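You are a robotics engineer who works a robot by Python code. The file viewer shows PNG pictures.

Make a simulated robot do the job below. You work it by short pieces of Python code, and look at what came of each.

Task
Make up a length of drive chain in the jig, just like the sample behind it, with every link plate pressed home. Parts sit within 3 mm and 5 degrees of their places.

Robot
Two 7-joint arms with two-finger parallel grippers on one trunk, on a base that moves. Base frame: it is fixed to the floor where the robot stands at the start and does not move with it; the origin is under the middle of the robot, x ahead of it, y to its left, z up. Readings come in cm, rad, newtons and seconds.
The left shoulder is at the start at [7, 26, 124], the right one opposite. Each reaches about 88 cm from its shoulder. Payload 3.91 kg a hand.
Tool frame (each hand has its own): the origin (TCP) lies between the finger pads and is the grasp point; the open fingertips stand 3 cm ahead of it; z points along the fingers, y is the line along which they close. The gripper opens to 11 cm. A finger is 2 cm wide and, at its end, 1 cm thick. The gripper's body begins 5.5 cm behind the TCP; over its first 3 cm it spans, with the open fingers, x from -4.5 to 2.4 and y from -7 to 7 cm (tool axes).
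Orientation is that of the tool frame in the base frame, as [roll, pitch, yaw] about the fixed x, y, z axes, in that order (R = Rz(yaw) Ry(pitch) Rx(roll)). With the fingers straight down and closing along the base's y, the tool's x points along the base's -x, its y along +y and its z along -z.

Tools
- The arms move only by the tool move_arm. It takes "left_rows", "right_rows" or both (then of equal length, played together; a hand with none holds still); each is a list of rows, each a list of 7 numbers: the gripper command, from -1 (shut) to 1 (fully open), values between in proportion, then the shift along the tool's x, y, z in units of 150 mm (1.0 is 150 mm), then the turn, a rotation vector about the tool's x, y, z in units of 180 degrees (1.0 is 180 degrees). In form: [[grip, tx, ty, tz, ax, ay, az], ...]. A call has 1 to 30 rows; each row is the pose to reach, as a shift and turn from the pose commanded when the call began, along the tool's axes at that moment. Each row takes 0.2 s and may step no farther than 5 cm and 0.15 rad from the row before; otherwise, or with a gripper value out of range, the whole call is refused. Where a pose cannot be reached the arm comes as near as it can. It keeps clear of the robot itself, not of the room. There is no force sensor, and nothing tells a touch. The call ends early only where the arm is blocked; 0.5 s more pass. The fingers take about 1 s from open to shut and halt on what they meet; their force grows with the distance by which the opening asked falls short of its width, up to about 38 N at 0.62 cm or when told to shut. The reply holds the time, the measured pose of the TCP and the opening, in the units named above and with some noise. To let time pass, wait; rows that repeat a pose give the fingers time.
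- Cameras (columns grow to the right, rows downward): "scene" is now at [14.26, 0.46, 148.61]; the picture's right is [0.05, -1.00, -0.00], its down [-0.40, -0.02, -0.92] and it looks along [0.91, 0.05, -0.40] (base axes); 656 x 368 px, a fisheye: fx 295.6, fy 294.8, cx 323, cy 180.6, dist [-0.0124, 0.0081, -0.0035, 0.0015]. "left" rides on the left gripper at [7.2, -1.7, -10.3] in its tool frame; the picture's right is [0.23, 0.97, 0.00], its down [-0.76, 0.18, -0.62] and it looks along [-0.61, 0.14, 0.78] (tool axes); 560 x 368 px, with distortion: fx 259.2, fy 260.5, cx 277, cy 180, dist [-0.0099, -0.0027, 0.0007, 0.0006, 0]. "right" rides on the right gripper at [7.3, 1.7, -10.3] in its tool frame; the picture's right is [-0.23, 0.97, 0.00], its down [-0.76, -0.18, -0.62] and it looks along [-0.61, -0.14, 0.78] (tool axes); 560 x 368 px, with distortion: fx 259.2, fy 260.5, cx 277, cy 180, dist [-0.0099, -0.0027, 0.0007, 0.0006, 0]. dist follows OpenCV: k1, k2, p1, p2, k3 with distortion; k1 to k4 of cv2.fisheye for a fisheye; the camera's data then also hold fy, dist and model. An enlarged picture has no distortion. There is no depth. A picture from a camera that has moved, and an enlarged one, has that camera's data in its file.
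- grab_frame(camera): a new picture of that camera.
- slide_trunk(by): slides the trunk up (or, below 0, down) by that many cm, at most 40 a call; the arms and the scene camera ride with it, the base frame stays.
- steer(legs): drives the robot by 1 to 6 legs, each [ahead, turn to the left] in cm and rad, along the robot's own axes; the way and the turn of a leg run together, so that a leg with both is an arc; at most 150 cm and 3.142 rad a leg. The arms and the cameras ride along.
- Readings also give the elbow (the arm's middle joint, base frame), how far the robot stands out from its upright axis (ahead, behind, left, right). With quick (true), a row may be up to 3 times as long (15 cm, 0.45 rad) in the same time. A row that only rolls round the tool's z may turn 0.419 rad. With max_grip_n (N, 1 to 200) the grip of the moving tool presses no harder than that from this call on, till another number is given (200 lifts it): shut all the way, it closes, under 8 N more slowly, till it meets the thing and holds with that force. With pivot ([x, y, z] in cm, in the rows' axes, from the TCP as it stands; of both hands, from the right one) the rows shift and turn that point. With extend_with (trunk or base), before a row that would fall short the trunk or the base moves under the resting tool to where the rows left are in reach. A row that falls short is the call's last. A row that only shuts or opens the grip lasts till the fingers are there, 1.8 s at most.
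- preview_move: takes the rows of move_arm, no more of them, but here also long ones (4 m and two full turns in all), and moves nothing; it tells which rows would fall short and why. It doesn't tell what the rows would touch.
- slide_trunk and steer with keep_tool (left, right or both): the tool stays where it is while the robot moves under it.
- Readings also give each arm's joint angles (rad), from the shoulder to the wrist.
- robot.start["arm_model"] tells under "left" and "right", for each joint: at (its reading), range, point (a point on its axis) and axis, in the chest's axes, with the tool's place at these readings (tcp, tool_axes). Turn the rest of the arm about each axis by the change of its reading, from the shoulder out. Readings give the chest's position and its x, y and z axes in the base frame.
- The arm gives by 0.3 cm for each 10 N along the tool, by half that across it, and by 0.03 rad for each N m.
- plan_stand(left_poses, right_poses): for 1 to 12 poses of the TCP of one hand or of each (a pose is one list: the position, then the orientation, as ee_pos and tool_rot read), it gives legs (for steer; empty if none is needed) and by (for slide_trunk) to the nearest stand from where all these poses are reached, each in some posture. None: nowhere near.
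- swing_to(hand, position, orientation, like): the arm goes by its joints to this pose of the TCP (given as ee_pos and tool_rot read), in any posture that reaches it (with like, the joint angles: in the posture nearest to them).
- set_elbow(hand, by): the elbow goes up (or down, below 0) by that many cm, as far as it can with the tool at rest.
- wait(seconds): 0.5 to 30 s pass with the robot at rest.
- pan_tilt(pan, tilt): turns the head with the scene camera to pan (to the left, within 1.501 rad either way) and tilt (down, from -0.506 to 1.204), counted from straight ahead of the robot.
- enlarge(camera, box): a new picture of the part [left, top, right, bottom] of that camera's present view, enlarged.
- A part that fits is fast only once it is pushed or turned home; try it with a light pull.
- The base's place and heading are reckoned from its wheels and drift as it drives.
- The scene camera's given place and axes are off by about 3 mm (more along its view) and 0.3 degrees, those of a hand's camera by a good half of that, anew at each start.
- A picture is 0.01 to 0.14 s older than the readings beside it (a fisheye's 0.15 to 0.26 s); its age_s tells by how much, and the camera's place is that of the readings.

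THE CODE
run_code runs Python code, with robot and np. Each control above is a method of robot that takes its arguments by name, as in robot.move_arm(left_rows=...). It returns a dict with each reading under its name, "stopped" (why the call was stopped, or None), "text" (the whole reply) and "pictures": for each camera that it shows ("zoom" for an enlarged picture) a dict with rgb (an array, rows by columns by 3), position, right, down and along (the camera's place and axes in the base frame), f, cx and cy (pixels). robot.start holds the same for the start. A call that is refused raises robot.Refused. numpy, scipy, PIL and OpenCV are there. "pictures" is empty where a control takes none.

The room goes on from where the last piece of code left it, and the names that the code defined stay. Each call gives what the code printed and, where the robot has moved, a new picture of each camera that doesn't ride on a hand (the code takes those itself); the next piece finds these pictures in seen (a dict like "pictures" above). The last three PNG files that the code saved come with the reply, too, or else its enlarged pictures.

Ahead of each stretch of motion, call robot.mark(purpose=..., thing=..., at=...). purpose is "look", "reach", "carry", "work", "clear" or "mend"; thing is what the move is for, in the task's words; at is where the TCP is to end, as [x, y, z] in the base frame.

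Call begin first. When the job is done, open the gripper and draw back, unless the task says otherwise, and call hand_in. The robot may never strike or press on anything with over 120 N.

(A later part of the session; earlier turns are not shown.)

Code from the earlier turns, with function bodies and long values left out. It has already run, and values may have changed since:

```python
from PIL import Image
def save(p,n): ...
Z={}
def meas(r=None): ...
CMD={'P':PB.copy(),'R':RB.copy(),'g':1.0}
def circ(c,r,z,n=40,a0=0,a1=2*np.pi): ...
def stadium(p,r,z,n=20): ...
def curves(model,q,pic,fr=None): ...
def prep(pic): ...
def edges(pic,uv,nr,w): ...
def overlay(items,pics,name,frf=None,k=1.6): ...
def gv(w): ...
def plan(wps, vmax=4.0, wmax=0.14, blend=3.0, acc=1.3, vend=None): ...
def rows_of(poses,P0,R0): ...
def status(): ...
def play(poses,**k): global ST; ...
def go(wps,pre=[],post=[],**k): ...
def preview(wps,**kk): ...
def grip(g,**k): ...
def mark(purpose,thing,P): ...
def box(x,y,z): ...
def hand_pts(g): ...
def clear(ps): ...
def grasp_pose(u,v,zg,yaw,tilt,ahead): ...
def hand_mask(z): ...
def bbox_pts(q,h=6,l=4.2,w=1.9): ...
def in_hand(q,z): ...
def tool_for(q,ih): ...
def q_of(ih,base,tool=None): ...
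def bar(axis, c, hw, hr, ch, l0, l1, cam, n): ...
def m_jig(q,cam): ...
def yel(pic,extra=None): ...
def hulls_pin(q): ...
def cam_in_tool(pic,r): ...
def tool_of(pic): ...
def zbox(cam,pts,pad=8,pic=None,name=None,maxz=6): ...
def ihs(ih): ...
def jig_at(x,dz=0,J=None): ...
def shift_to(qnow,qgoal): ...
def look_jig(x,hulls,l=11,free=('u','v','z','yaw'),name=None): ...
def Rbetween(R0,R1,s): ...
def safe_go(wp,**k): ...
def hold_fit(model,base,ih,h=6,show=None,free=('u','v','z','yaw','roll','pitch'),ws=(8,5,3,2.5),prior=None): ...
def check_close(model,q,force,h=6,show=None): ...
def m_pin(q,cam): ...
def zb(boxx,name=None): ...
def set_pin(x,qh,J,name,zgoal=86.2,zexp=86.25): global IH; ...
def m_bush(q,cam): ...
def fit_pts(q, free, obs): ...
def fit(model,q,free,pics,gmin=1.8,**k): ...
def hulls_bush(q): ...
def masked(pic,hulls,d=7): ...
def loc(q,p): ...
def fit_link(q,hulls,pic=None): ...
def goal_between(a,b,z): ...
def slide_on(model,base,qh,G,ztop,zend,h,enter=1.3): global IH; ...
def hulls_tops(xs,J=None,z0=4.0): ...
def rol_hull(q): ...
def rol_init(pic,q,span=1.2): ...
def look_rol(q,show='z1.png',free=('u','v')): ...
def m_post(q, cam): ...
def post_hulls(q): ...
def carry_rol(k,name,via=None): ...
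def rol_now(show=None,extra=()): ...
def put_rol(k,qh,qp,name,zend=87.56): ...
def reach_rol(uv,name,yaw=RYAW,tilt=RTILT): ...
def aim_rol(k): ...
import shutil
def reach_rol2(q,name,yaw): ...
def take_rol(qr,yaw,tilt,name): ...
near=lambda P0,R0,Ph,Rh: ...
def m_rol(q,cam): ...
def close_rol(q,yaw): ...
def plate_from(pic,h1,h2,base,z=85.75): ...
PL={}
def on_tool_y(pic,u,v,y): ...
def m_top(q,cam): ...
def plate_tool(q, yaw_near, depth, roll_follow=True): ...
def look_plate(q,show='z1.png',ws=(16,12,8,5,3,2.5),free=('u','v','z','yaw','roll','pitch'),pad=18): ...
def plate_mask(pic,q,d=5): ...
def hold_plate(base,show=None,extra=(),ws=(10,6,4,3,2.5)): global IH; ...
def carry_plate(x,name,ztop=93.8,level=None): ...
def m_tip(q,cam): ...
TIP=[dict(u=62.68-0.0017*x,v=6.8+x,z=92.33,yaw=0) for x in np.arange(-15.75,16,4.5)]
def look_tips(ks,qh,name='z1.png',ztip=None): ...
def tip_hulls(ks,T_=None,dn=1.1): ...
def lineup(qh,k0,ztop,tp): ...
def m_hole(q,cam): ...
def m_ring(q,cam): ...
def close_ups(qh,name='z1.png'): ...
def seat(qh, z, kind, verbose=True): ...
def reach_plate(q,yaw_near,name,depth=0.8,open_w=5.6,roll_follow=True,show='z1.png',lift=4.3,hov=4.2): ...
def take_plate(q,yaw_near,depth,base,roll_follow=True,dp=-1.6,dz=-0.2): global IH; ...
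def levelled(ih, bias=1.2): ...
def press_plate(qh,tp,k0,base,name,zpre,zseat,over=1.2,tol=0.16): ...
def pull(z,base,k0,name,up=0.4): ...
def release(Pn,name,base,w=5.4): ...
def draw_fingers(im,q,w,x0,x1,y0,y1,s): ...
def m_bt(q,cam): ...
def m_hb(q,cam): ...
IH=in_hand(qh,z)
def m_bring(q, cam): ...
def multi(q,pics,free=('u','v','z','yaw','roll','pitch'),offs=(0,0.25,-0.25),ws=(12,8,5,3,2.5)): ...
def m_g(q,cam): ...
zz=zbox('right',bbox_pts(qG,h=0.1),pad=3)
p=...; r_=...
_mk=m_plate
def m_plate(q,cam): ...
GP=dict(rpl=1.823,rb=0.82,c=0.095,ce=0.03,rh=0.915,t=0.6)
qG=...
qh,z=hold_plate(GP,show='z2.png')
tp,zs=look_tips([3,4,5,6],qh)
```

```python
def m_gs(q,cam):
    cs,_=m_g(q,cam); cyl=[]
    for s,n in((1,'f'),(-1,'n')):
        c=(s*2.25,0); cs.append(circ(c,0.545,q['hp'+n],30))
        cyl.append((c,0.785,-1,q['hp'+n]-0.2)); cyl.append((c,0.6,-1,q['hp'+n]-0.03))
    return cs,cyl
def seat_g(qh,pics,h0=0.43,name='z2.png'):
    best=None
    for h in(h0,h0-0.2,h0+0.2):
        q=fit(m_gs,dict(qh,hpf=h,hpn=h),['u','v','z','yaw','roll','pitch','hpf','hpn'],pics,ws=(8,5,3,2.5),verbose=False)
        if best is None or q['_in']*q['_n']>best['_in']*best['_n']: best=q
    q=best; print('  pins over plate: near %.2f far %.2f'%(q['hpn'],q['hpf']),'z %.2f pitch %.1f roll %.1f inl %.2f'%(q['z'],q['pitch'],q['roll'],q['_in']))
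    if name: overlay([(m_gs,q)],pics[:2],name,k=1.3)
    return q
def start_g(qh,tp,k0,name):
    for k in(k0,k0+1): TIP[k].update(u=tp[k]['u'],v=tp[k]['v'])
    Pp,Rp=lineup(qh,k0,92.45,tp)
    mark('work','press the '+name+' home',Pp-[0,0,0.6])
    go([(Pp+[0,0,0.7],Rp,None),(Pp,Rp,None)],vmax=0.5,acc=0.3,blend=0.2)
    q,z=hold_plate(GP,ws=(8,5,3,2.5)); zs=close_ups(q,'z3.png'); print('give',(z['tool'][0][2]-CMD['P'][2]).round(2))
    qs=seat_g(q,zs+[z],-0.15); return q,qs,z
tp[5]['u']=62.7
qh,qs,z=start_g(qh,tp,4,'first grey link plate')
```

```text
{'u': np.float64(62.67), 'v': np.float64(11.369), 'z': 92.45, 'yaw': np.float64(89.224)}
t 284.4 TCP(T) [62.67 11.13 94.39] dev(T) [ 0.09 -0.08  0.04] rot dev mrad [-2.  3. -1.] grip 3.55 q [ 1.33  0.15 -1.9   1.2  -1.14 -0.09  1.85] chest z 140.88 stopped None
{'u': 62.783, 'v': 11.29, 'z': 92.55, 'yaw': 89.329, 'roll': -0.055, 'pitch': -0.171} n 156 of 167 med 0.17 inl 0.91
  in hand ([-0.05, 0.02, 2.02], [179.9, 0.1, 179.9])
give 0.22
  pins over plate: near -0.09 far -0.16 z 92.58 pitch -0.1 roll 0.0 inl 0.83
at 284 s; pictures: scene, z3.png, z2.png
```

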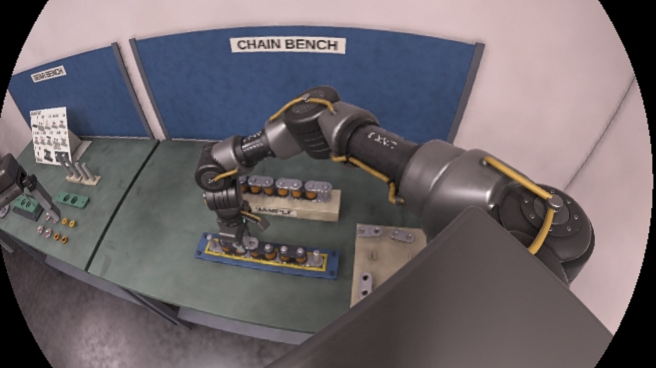

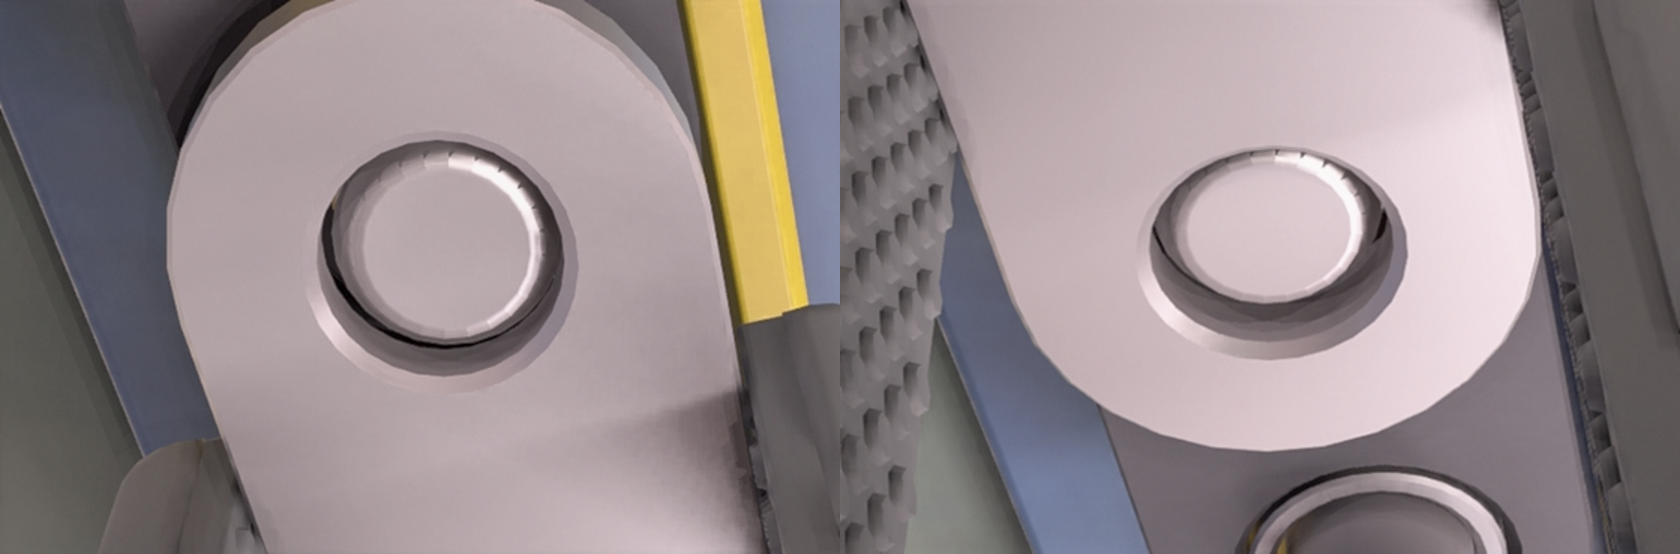

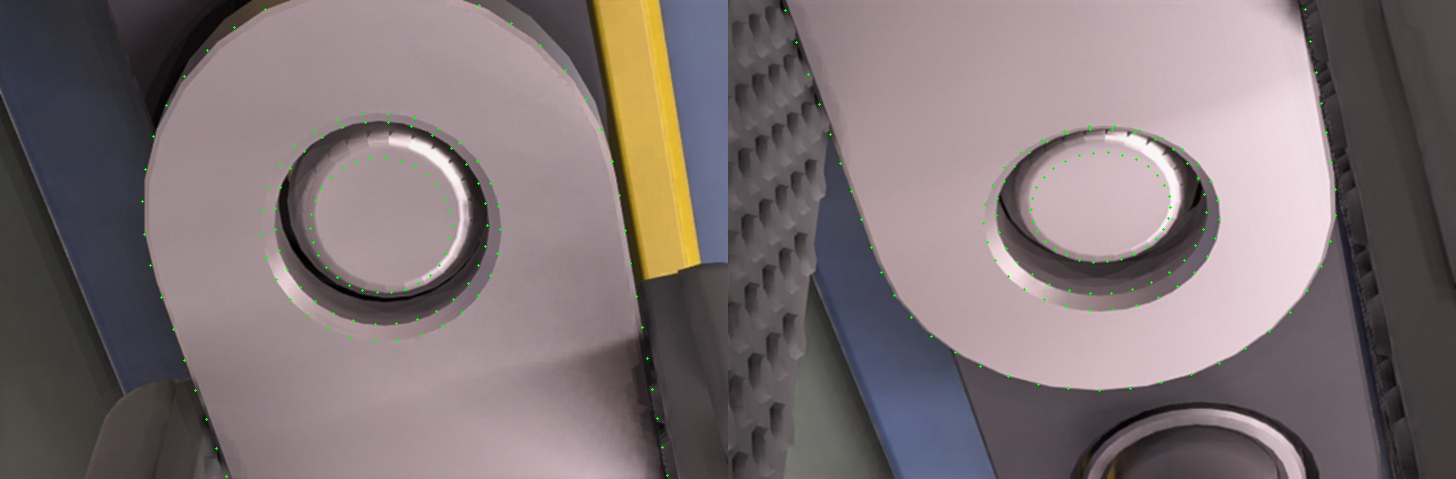

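```python
def push_g(k0,d):
    go([(CMD['P']-[0,0,d],CMD['R'],None)],vmax=0.45,acc=0.25)
    q,z=hold_plate(GP,ws=(8,5,3,2.5),extra=tip_hulls([k0,k0+1],dn=0.4)); zs=close_ups(q,'z1.png'); print('tool z',z['tool'][0][2].round(2),'give',(z['tool'][0][2]-CMD['P'][2]).round(2))
    return q,seat_g(q,zs+[z]),z
qh,qs,z=push_g(4,1.7)
```

```text
t 285.7 TCP(T) [62.66 11.28 93.86] dev(T) [0.09 0.08 1.21] rot dev mrad [ 0. -2. -1.] grip 3.55 q [ 1.31  0.14 -1.91  1.16 -1.13 -0.09  1.83] chest z 141.09 stopped None
{'u': 62.704, 'v': 11.284, 'z': 91.866, 'yaw': 89.368, 'roll': 0.016, 'pitch': 0.283} n 97 of 98 med 0.20 inl 0.93
  in hand ([-0.04, 0.02, 2.01], [-179.9, -0.4, 179.9])
tool z 93.87 give 1.23
  pins over plate: near 0.39 far 0.40 z 91.86 pitch 0.2 roll -0.0 inl 0.80
at 286 s; pictures: scene, z1.png, z2.png
```

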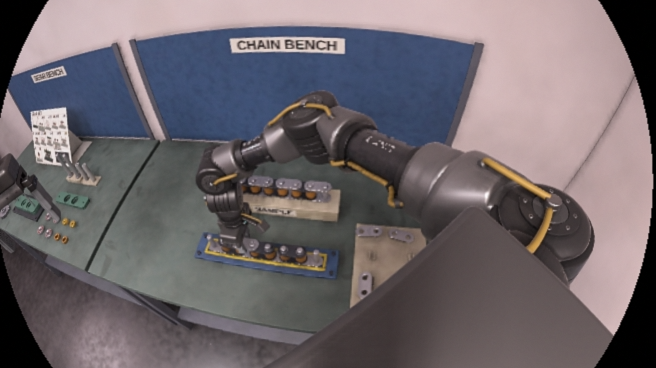

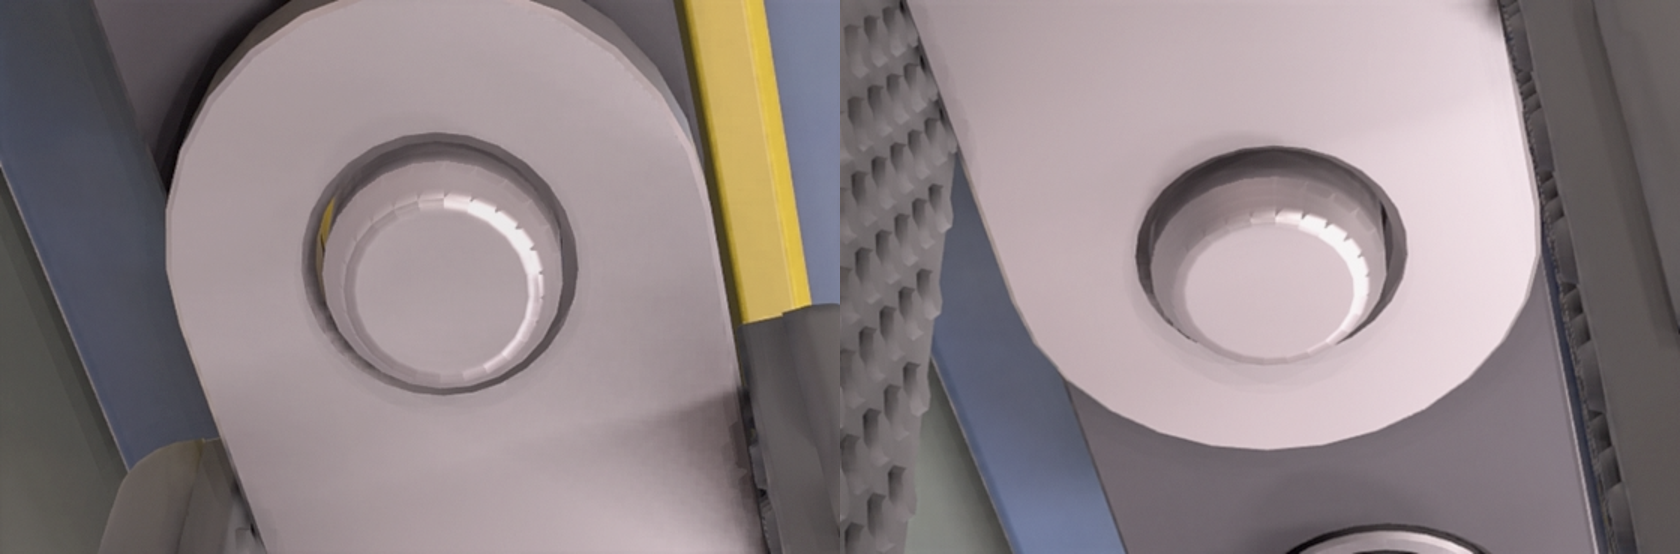

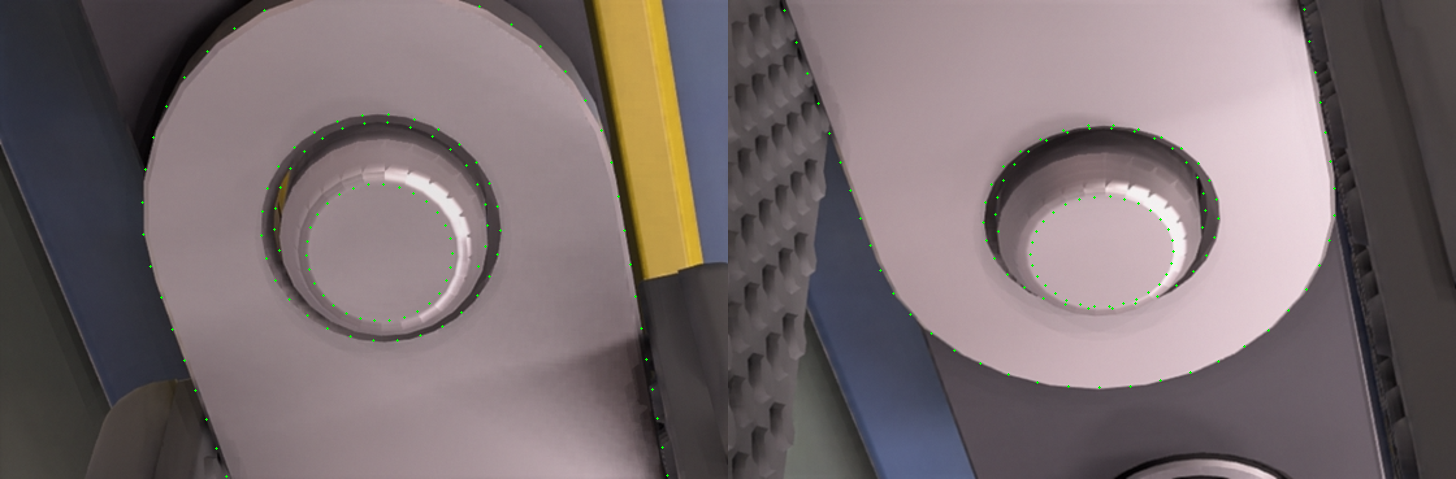

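```python
def pull_g(z,k0,name,up=0.28):
    zn=(z['tool'][0][2]+meas()[0][2])/2; Pn=np.r_[CMD['P'][:2],zn]
    mark('work','light pull on the '+name,Pn+[0,0,up])
    go([(Pn+[0,0,up],CMD['R'],None)],vmax=0.7,acc=0.35)
    q,z2=hold_plate(GP,ws=(8,5,3,2.5),extra=tip_hulls([k0,k0+1],dn=0.4)); print('rose by',(z2['tool'][0][2]-zn).round(2))
    zs=close_ups(q,'z1.png'); qs=seat_g(q,zs+[z2],name=None); save(z2,'z2.png')
    return Pn,q,qs,z2
z_pressed=z
Pn,qh,qs,z=pull_g(z,4,'first grey link plate')
Image.fromarray(np.hstack([z_pressed['rgb'],z['rgb']])).save('z2.png')
```

```text
t 286.9 TCP(T) [62.68 11.29 93.87] dev(T) [ 0.1   0.08 -0.28] rot dev mrad [ 1.  1. -1.] grip 3.54 q [ 1.32  0.15 -1.9   1.19 -1.14 -0.1   1.84] chest z 141.05 stopped None
{'u': 62.7, 'v': 11.288, 'z': 91.874, 'yaw': 89.376, 'roll': 0.178, 'pitch': 0.317} n 96 of 97 med 0.21 inl 0.93
  in hand ([-0.04, 0.02, 2.0], [-179.8, -0.4, 179.9])
rose by 0.01
  pins over plate: near 0.38 far 0.40 z 91.87 pitch 0.2 roll 0.1 inl 0.80
at 287 s; pictures: scene, z1.png, z2.png
```

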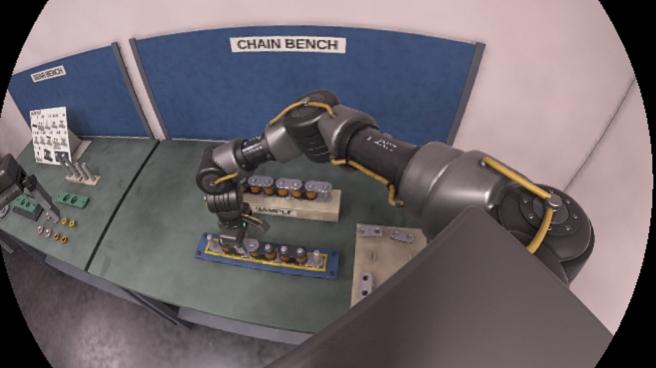

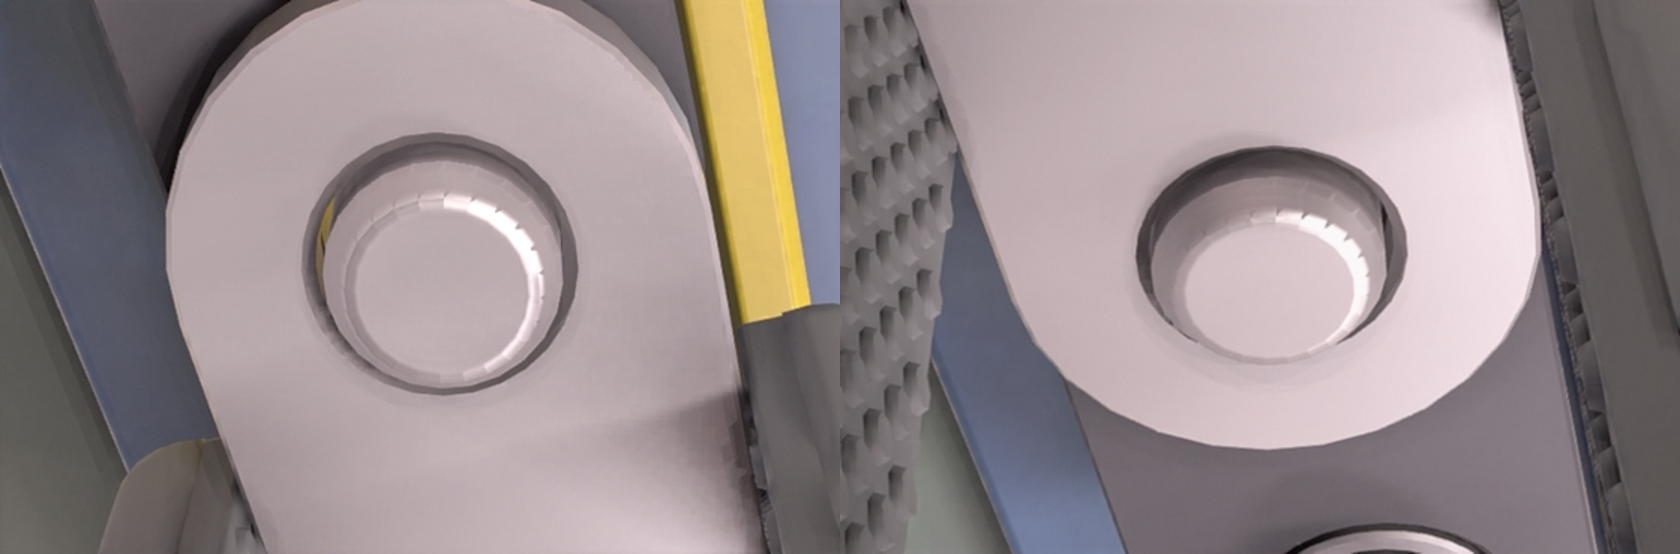

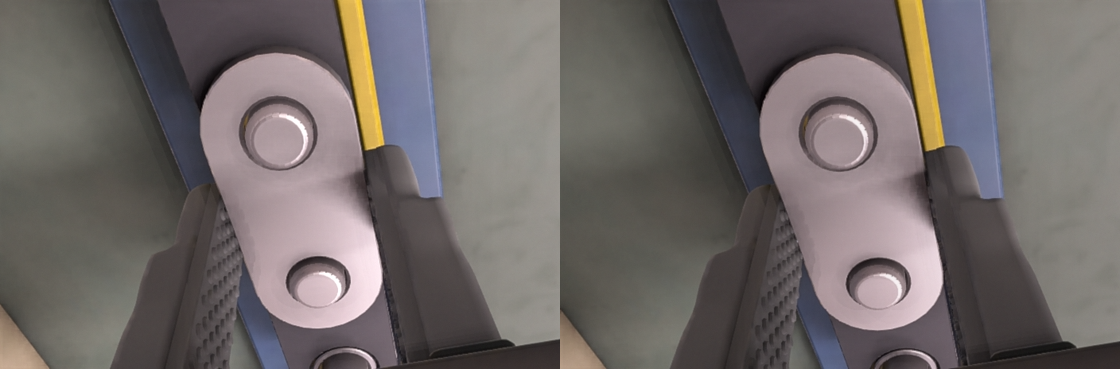

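```python
release(Pn,'first grey link plate',GP)
q=multi(dict(GP,u=74.3,v=-33.2,z=85.85,yaw=76.6,roll=0,pitch=0),[Z['hG4a']],free=('u','v','z','yaw'))
qG,Z['hG4b']=reach_plate(dict(q,z=85.85),80,'second grey link plate',depth=0.55,open_w=5.2,hov=3.8,lift=4.3)
qG0=fit(m_plate,dict(qG,pitch=0,roll=0),['u','v','z','yaw'],[Z['hG4b']],ws=(4,3,2.5))
```

```text
t 287.8 TCP(T) [62.67 11.29 93.87] dev(T) [0.09 0.09 0.05] rot dev mrad [ 1.  1. -1.] grip 3.54 q [ 1.32  0.15 -1.9   1.18 -1.14 -0.1   1.83] chest z 140.98 stopped None
t 288.6 TCP(T) [62.5  11.31 93.9 ] dev(T) [-0.08  0.1   0.08] rot dev mrad [ 1.  1. -1.] grip 5.44 q [ 1.32  0.15 -1.9   1.18 -1.14 -0.1   1.84] chest z 140.94 stopped None
{'u': 74.39, 'v': -33.02, 'z': 85.77, 'yaw': 76.59} n 119 med 0.23 inl 0.91
17 rows: every row is in reach
max u 80.8  min z 88.9
17 rows: every row is in reach
t 292.6 TCP(T) [ 74.49 -33.04  92.09] dev(T) [ 0.1  -0.03  0.19] rot dev mrad [-1.  1.  2.] grip 5.22 q [ 1.21  1.28 -2.03  1.82 -0.8  -0.28  1.46] chest z 140.9 stopped None
{'u': 74.267, 'v': -33.062, 'z': 85.851, 'yaw': 76.595, 'roll': 0.512, 'pitch': 0.372} n 187 of 196 med 0.16 inl 0.95
{'u': 74.271, 'v': -33.052, 'z': 85.818, 'yaw': 76.655} n 186 of 196 med 0.20 inl 0.96
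at 293 s; pictures: scene, z2.png, z1.png
```

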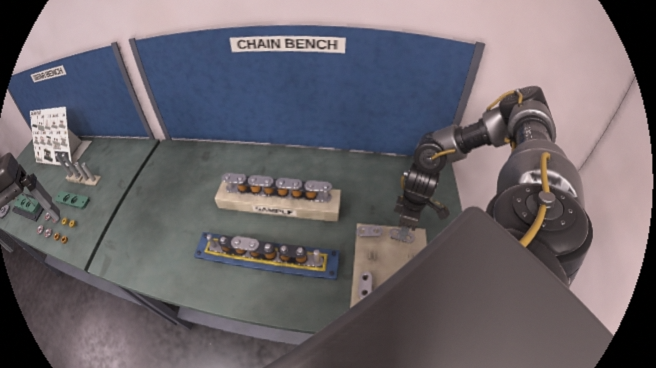

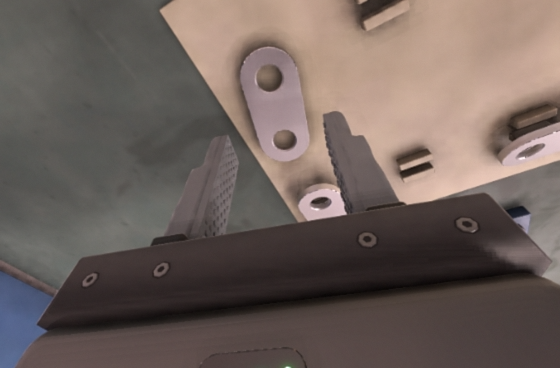

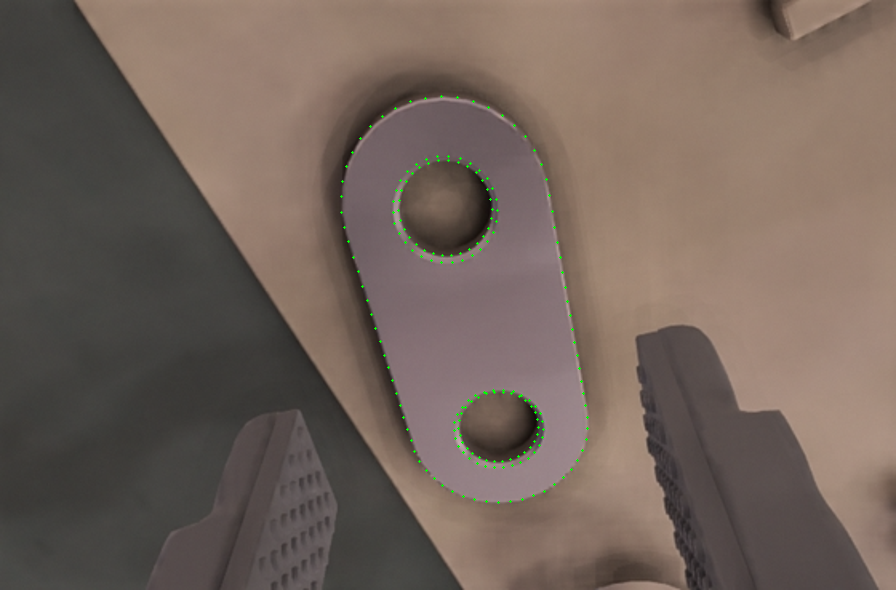

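```python
take_plate(qG0,80,0.58,GP,dp=0,dz=0); shutil.copy('z1.png','z3.png')
if IH[0][2]>2.5: raise RuntimeError('shallow grip')
carry_plate(-4.5,'second grey link plate onto its pins',ztop=93.7,level=levelled(IH,0))
qh,z=hold_plate(GP,show='z2.png')
tp,zs=look_tips([1,2,3,4],qh)
print('holes',loc(qh,(-2.25,0,-0.3)),loc(qh,(2.25,0,-0.3)))
```

```text
TCP z 88.04
t 294.1 TCP(T) [ 74.24 -33.1   88.13] dev(T) [-0.03 -0.05  0.09] rot dev mrad [-1.  1.  1.] grip 5.2 q [ 1.11  1.22 -2.04  1.72 -0.7  -0.27  1.43] chest z 140.9 stopped None
{'u': 74.243, 'v': -33.169, 'z': 85.872, 'yaw': 76.555, 'roll': 0.026, 'pitch': 0.312} n 187 of 196 med 0.16 inl 0.94
t 294.9 TCP(T) [ 74.2  -33.09  88.17] dev(T) [-0.07 -0.04  0.13] rot dev mrad [-1.  3.  1.] grip 3.52 q [ 1.11  1.22 -2.03  1.72 -0.7  -0.27  1.43] chest z 140.87 stopped None
{'u': 74.194, 'v': -33.076, 'z': 85.678, 'yaw': 76.963, 'roll': 0.282, 'pitch': 0.343} n 161 of 168 med 0.16 inl 0.93
([0.08, 0.01, 2.48], [-179.8, -0.2, 179.7])
[[74.2, -33.1, 86.4], [73.6, -32.1, 91.0], [69.7, -25.6, 92.6], [65.6, -19.0, 94.0], [62.7, -11.9, 94.9], [62.7, -4.0, 94.8], [62.7, 1.4, 94.0]]
max u 80.7  min z 85.9
15 rows: every row is in reach
t 298.3 TCP(T) [62.76  2.22 96.16] dev(T) [ 0.05 -0.1  -0.03] rot dev mrad [-1.  2.  2.] grip 3.52 q [ 1.34  0.4  -1.88  1.61 -1.18 -0.22  1.98] chest z 141.1 stopped None
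{'u': 62.759, 'v': 2.298, 'z': 93.797, 'yaw': 90.106, 'roll': -0.243, 'pitch': -0.115} n 161 of 168 med 0.16 inl 0.92
  in hand ([0.07, 0.02, 2.5], [179.6, -0.1, 179.7])
1 {'u': 62.742, 'v': -4.307} n 32 of 49 med 0.37 inl 0.82
2 {'u': 62.709, 'v': 0.223} n 33 of 35 med 0.39 inl 0.77
3 {'u': 62.634, 'v': 4.729} n 21 of 21 med 0.73 inl 0.61
4 {'u': 62.524, 'v': 9.093} n 45 of 58 med 0.81 inl 0.55
holes [62.76  0.05 93.49] [62.76  4.55 93.5 ]
at 298 s; pictures: scene, z3.png, z2.png, z1.png
```

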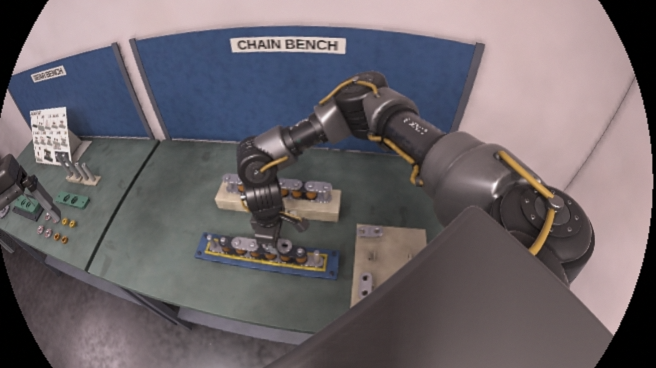

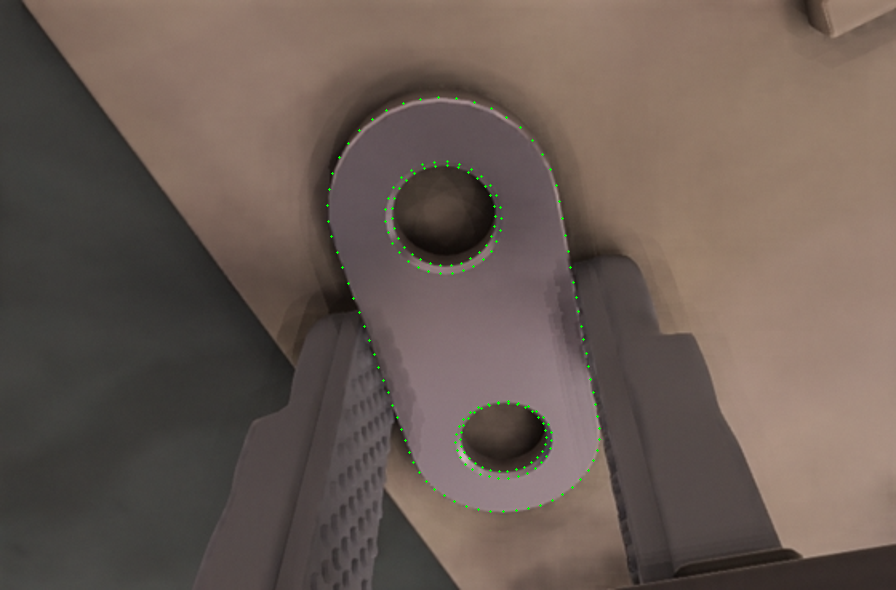

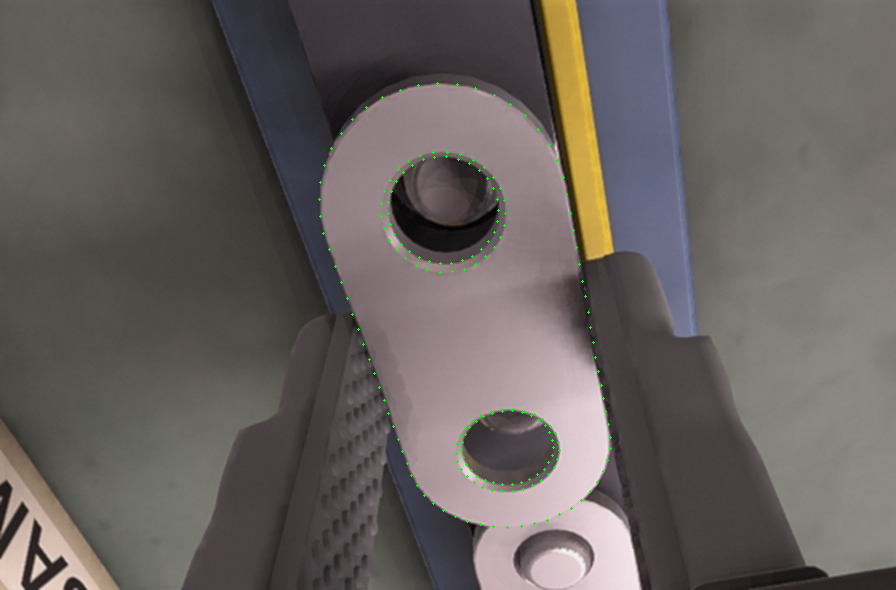

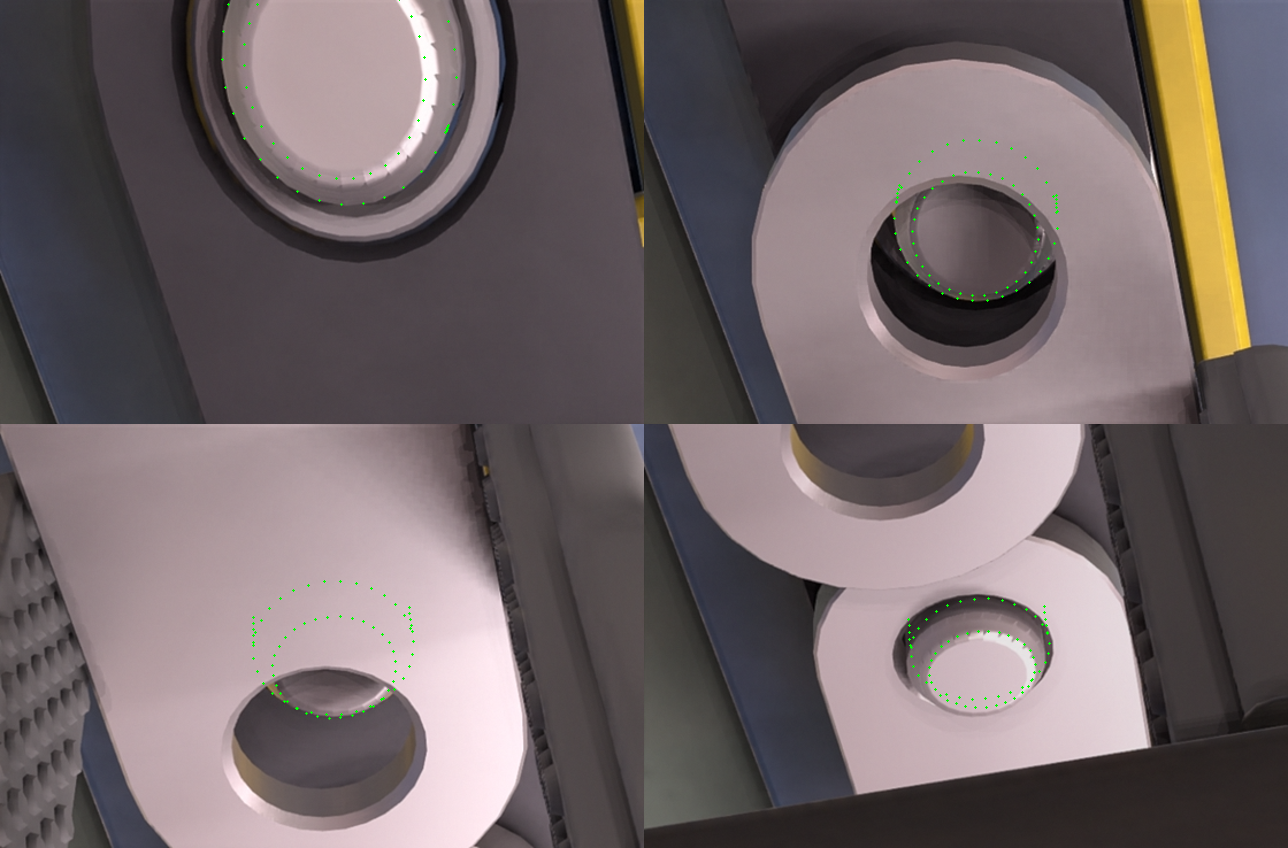

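```python
qh,qs,z=start_g(qh,tp,2,'second grey link plate')
```

```text
{'u': np.float64(62.671), 'v': np.float64(2.476), 'z': 92.45, 'yaw': np.float64(90.953)}
t 299.3 TCP(T) [62.64  2.5  94.91] dev(T) [0.02 0.01 0.07] rot dev mrad [-1.  0. -4.] grip 3.52 q [ 1.32  0.38 -1.89  1.58 -1.16 -0.23  1.95] chest z 141.11 stopped None
{'u': 62.708, 'v': 2.47, 'z': 92.387, 'yaw': 90.49, 'roll': -0.092, 'pitch': -0.017} n 160 of 168 med 0.13 inl 0.92
  in hand ([0.07, 0.01, 2.5], [179.8, -0.0, 179.7])
give 0.05
  pins over plate: near -0.46 far -0.37 z 92.41 pitch 0.1 roll -0.2 inl 0.81
at 299 s; pictures: scene, z3.png, z2.png
```

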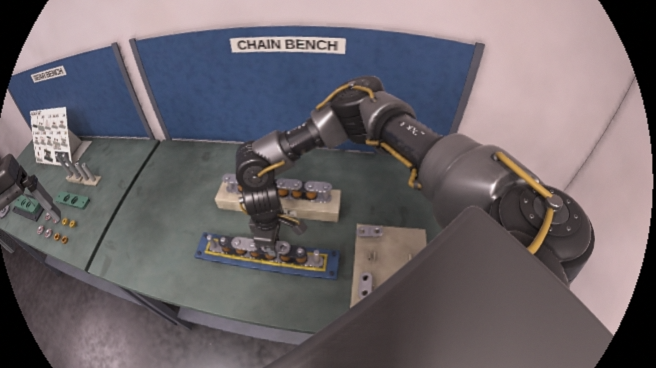

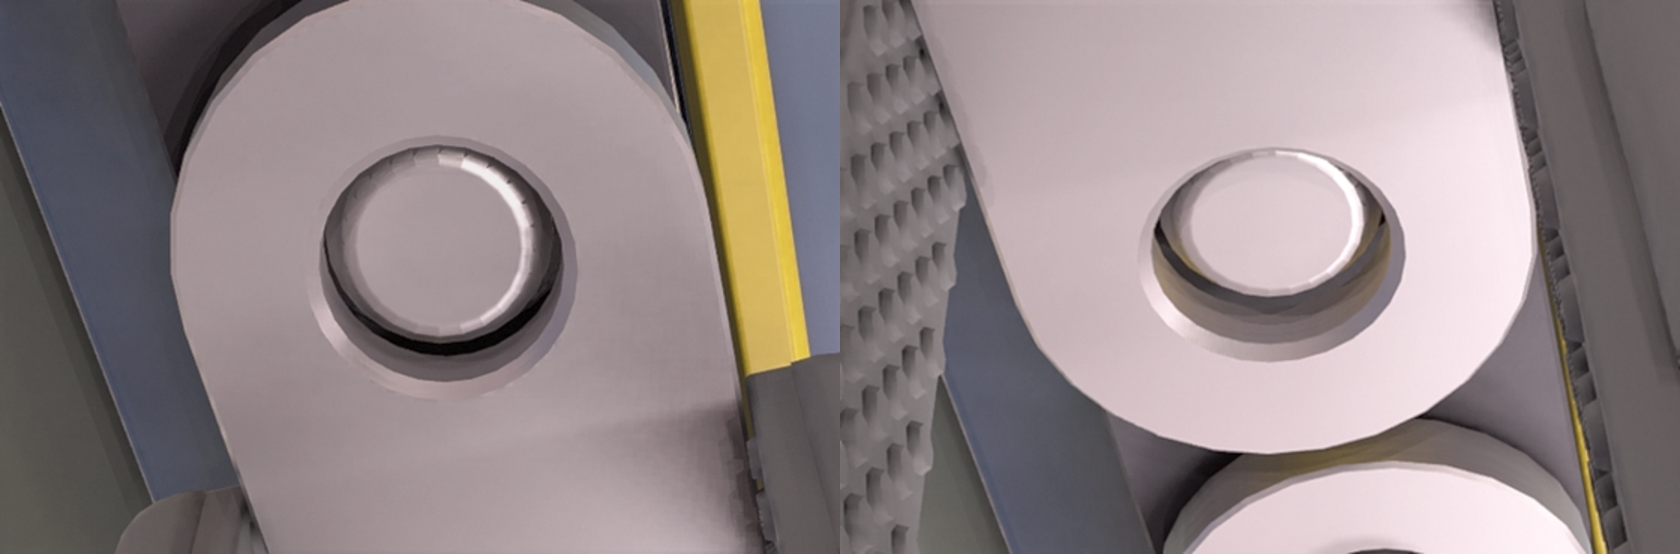

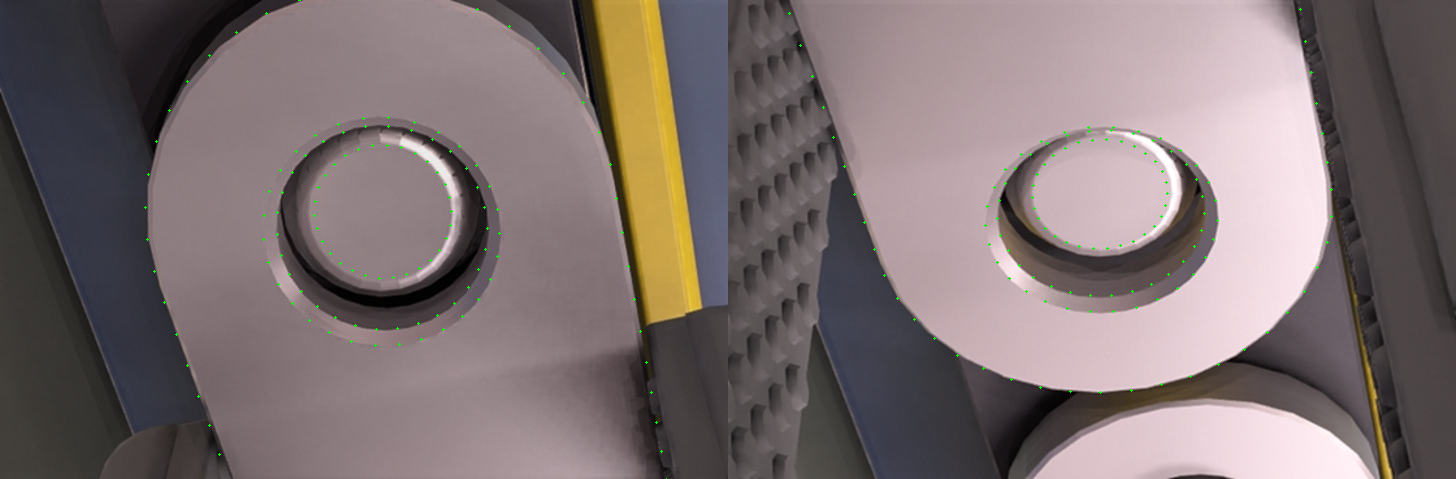

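```python
qh,qs,z=push_g(2,1.7)
```

```text
t 300.8 TCP(T) [62.62  2.46 94.25] dev(T) [ 0.   -0.04  1.11] rot dev mrad [-1. -1. -4.] grip 3.52 q [ 1.31  0.38 -1.89  1.55 -1.15 -0.24  1.93] chest z 141.11 stopped None
{'u': 62.642, 'v': 2.458, 'z': 91.762, 'yaw': 90.601, 'roll': 0.021, 'pitch': 0.182} n 97 of 101 med 0.22 inl 0.92
  in hand ([0.07, 0.01, 2.49], [180.0, -0.3, 179.7])
tool z 94.26 give 1.12
  pins over plate: near 0.36 far 0.40 z 91.77 pitch 0.2 roll -0.1 inl 0.79
at 301 s; pictures: scene, z1.png, z2.png
```

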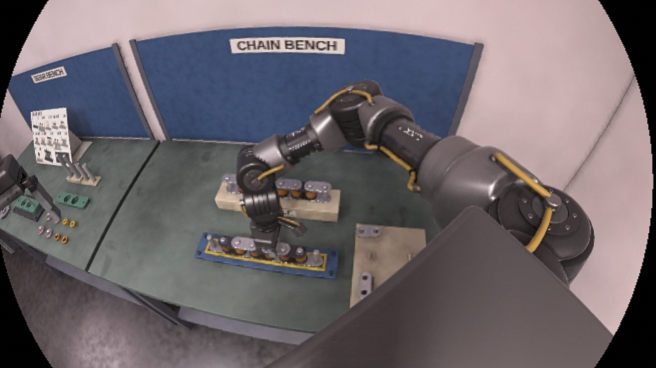

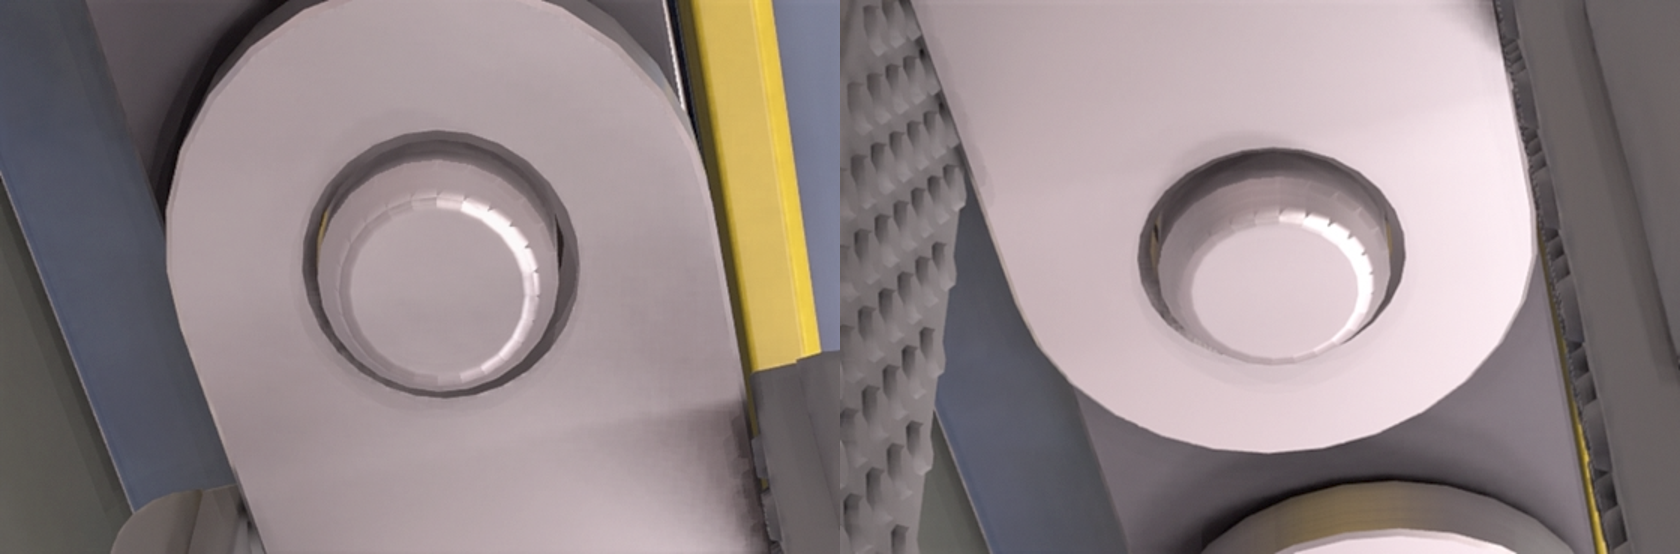

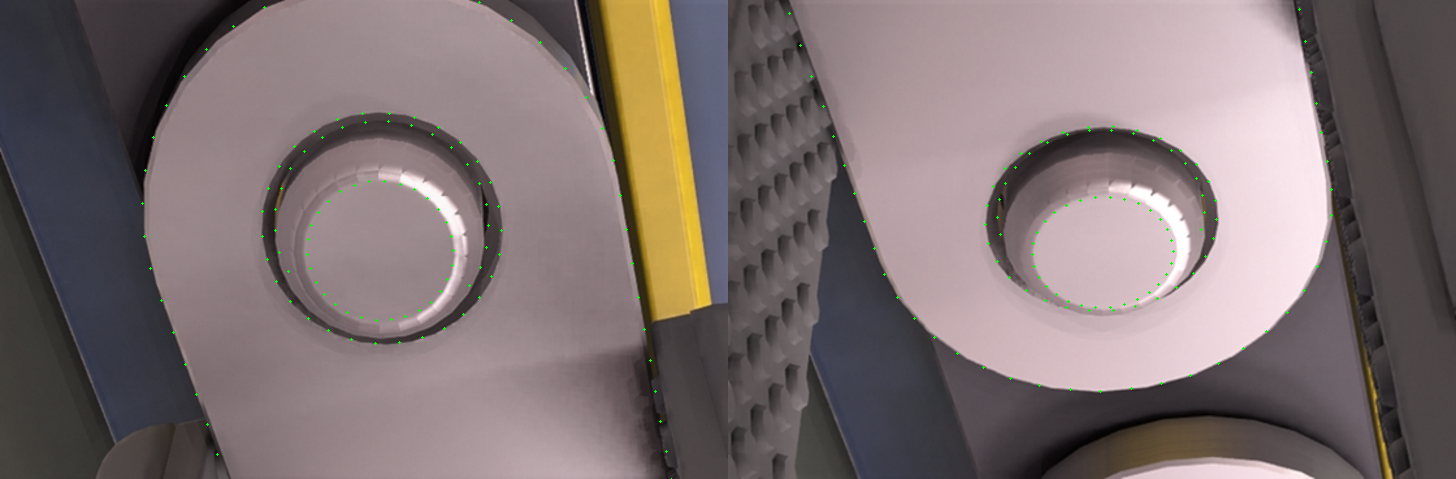

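```python
Pn,qh,qs,z=pull_g(z,2,'second grey link plate')
```

```text
t 301.7 TCP(T) [62.64  2.47 94.26] dev(T) [ 0.03 -0.02 -0.27] rot dev mrad [-2.  0. -4.] grip 3.52 q [ 1.31  0.38 -1.89  1.57 -1.15 -0.24  1.94] chest z 141.03 stopped None
{'u': 62.642, 'v': 2.43, 'z': 91.816, 'yaw': 90.573, 'roll': 0.121, 'pitch': 0.275} n 98 of 102 med 0.19 inl 0.93
  in hand ([0.07, 0.01, 2.49], [180.0, -0.3, 179.7])
rose by 0.06
  pins over plate: near 0.35 far 0.40 z 91.82 pitch 0.3 roll 0.0 inl 0.79
at 302 s; pictures: scene, z1.png, z2.png
```

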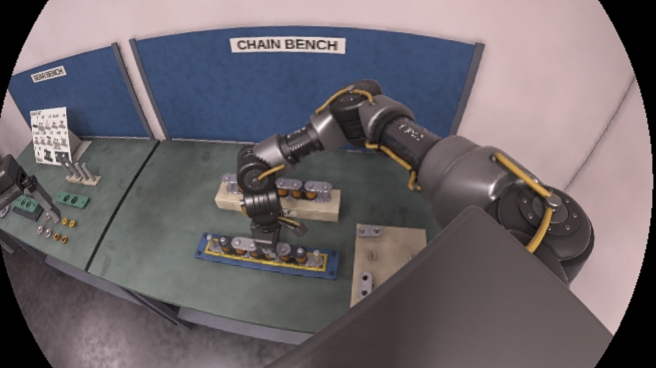

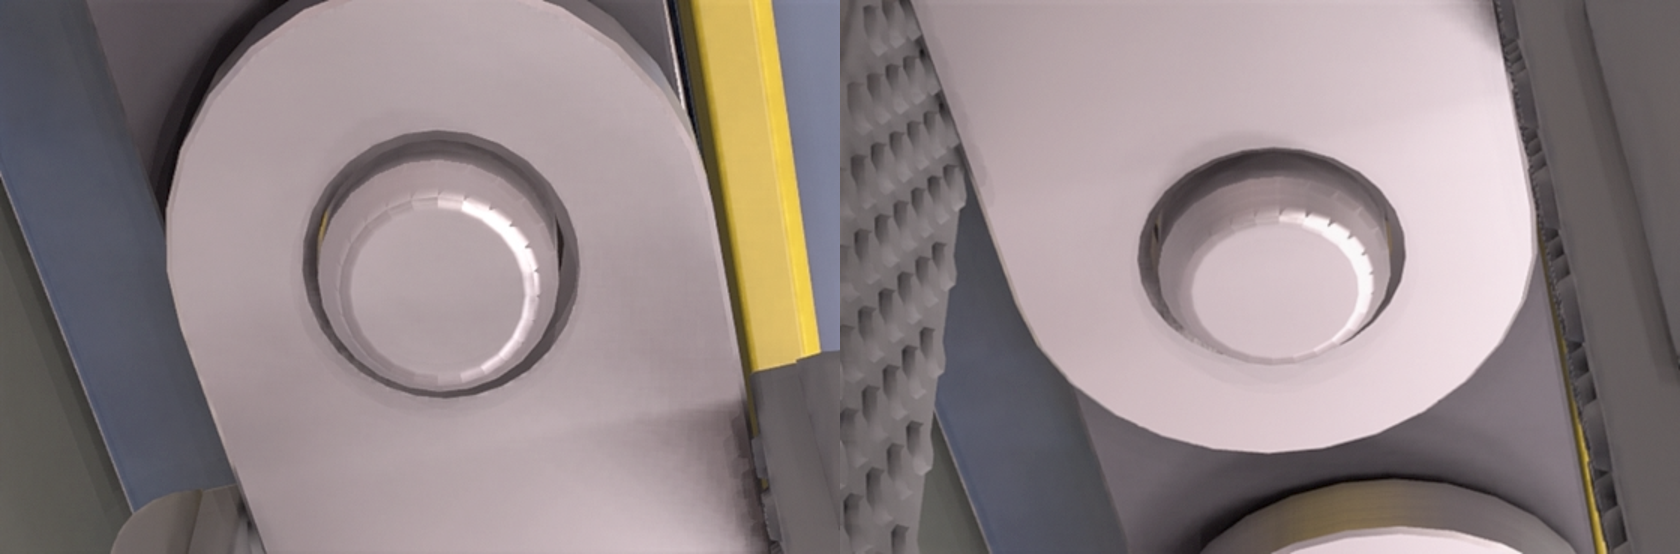

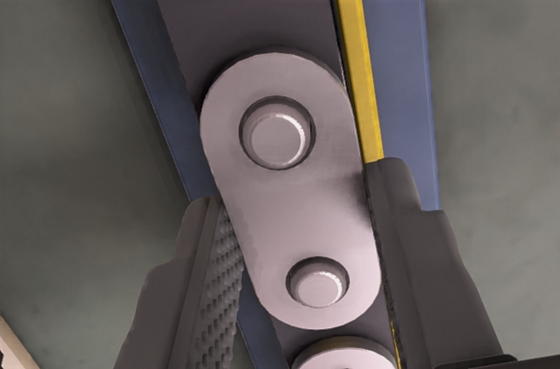

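```python
print(PL['G3'],PL['G1'])
q3=dict(GP,u=74.7,v=-23.15,z=86.4,yaw=90,roll=0,pitch=11)
zS=zbox('scene',bbox_pts(q3,h=0.1),pad=14,name='z1.png')
overlay([(m_plate,q3)],[zS],'z2.png',k=1.3)
```

```text
{'rpl': 1.77, 'rh': 0.7923155467376427, 't': 0.6, 'u': 74.66831919932021, 'v': -23.12239214901752, 'z': 86.01929251687656, 'yaw': 90.02476394587654, 'roll': -2.384249316990304, 'pitch': 11.399953487852551, '_n': np.int64(136), '_med': 0.2575078692662864, '_in': 0.951048951048951} {'rpl': 1.775, 'rh': 0.905, 't': 0.6, 'u': 56.906250425306716, 'v': -22.637762773961946, 'z': 86.43728585279551, 'yaw': 0.026922897818457806, 'roll': -20.19568664437151, 'pitch': -0.25113124036553847, '_n': np.int64(92), '_med': 0.12451060693400406, '_in': 0.9897959183673469}
at 302 s; pictures: z1.png, z2.png
```

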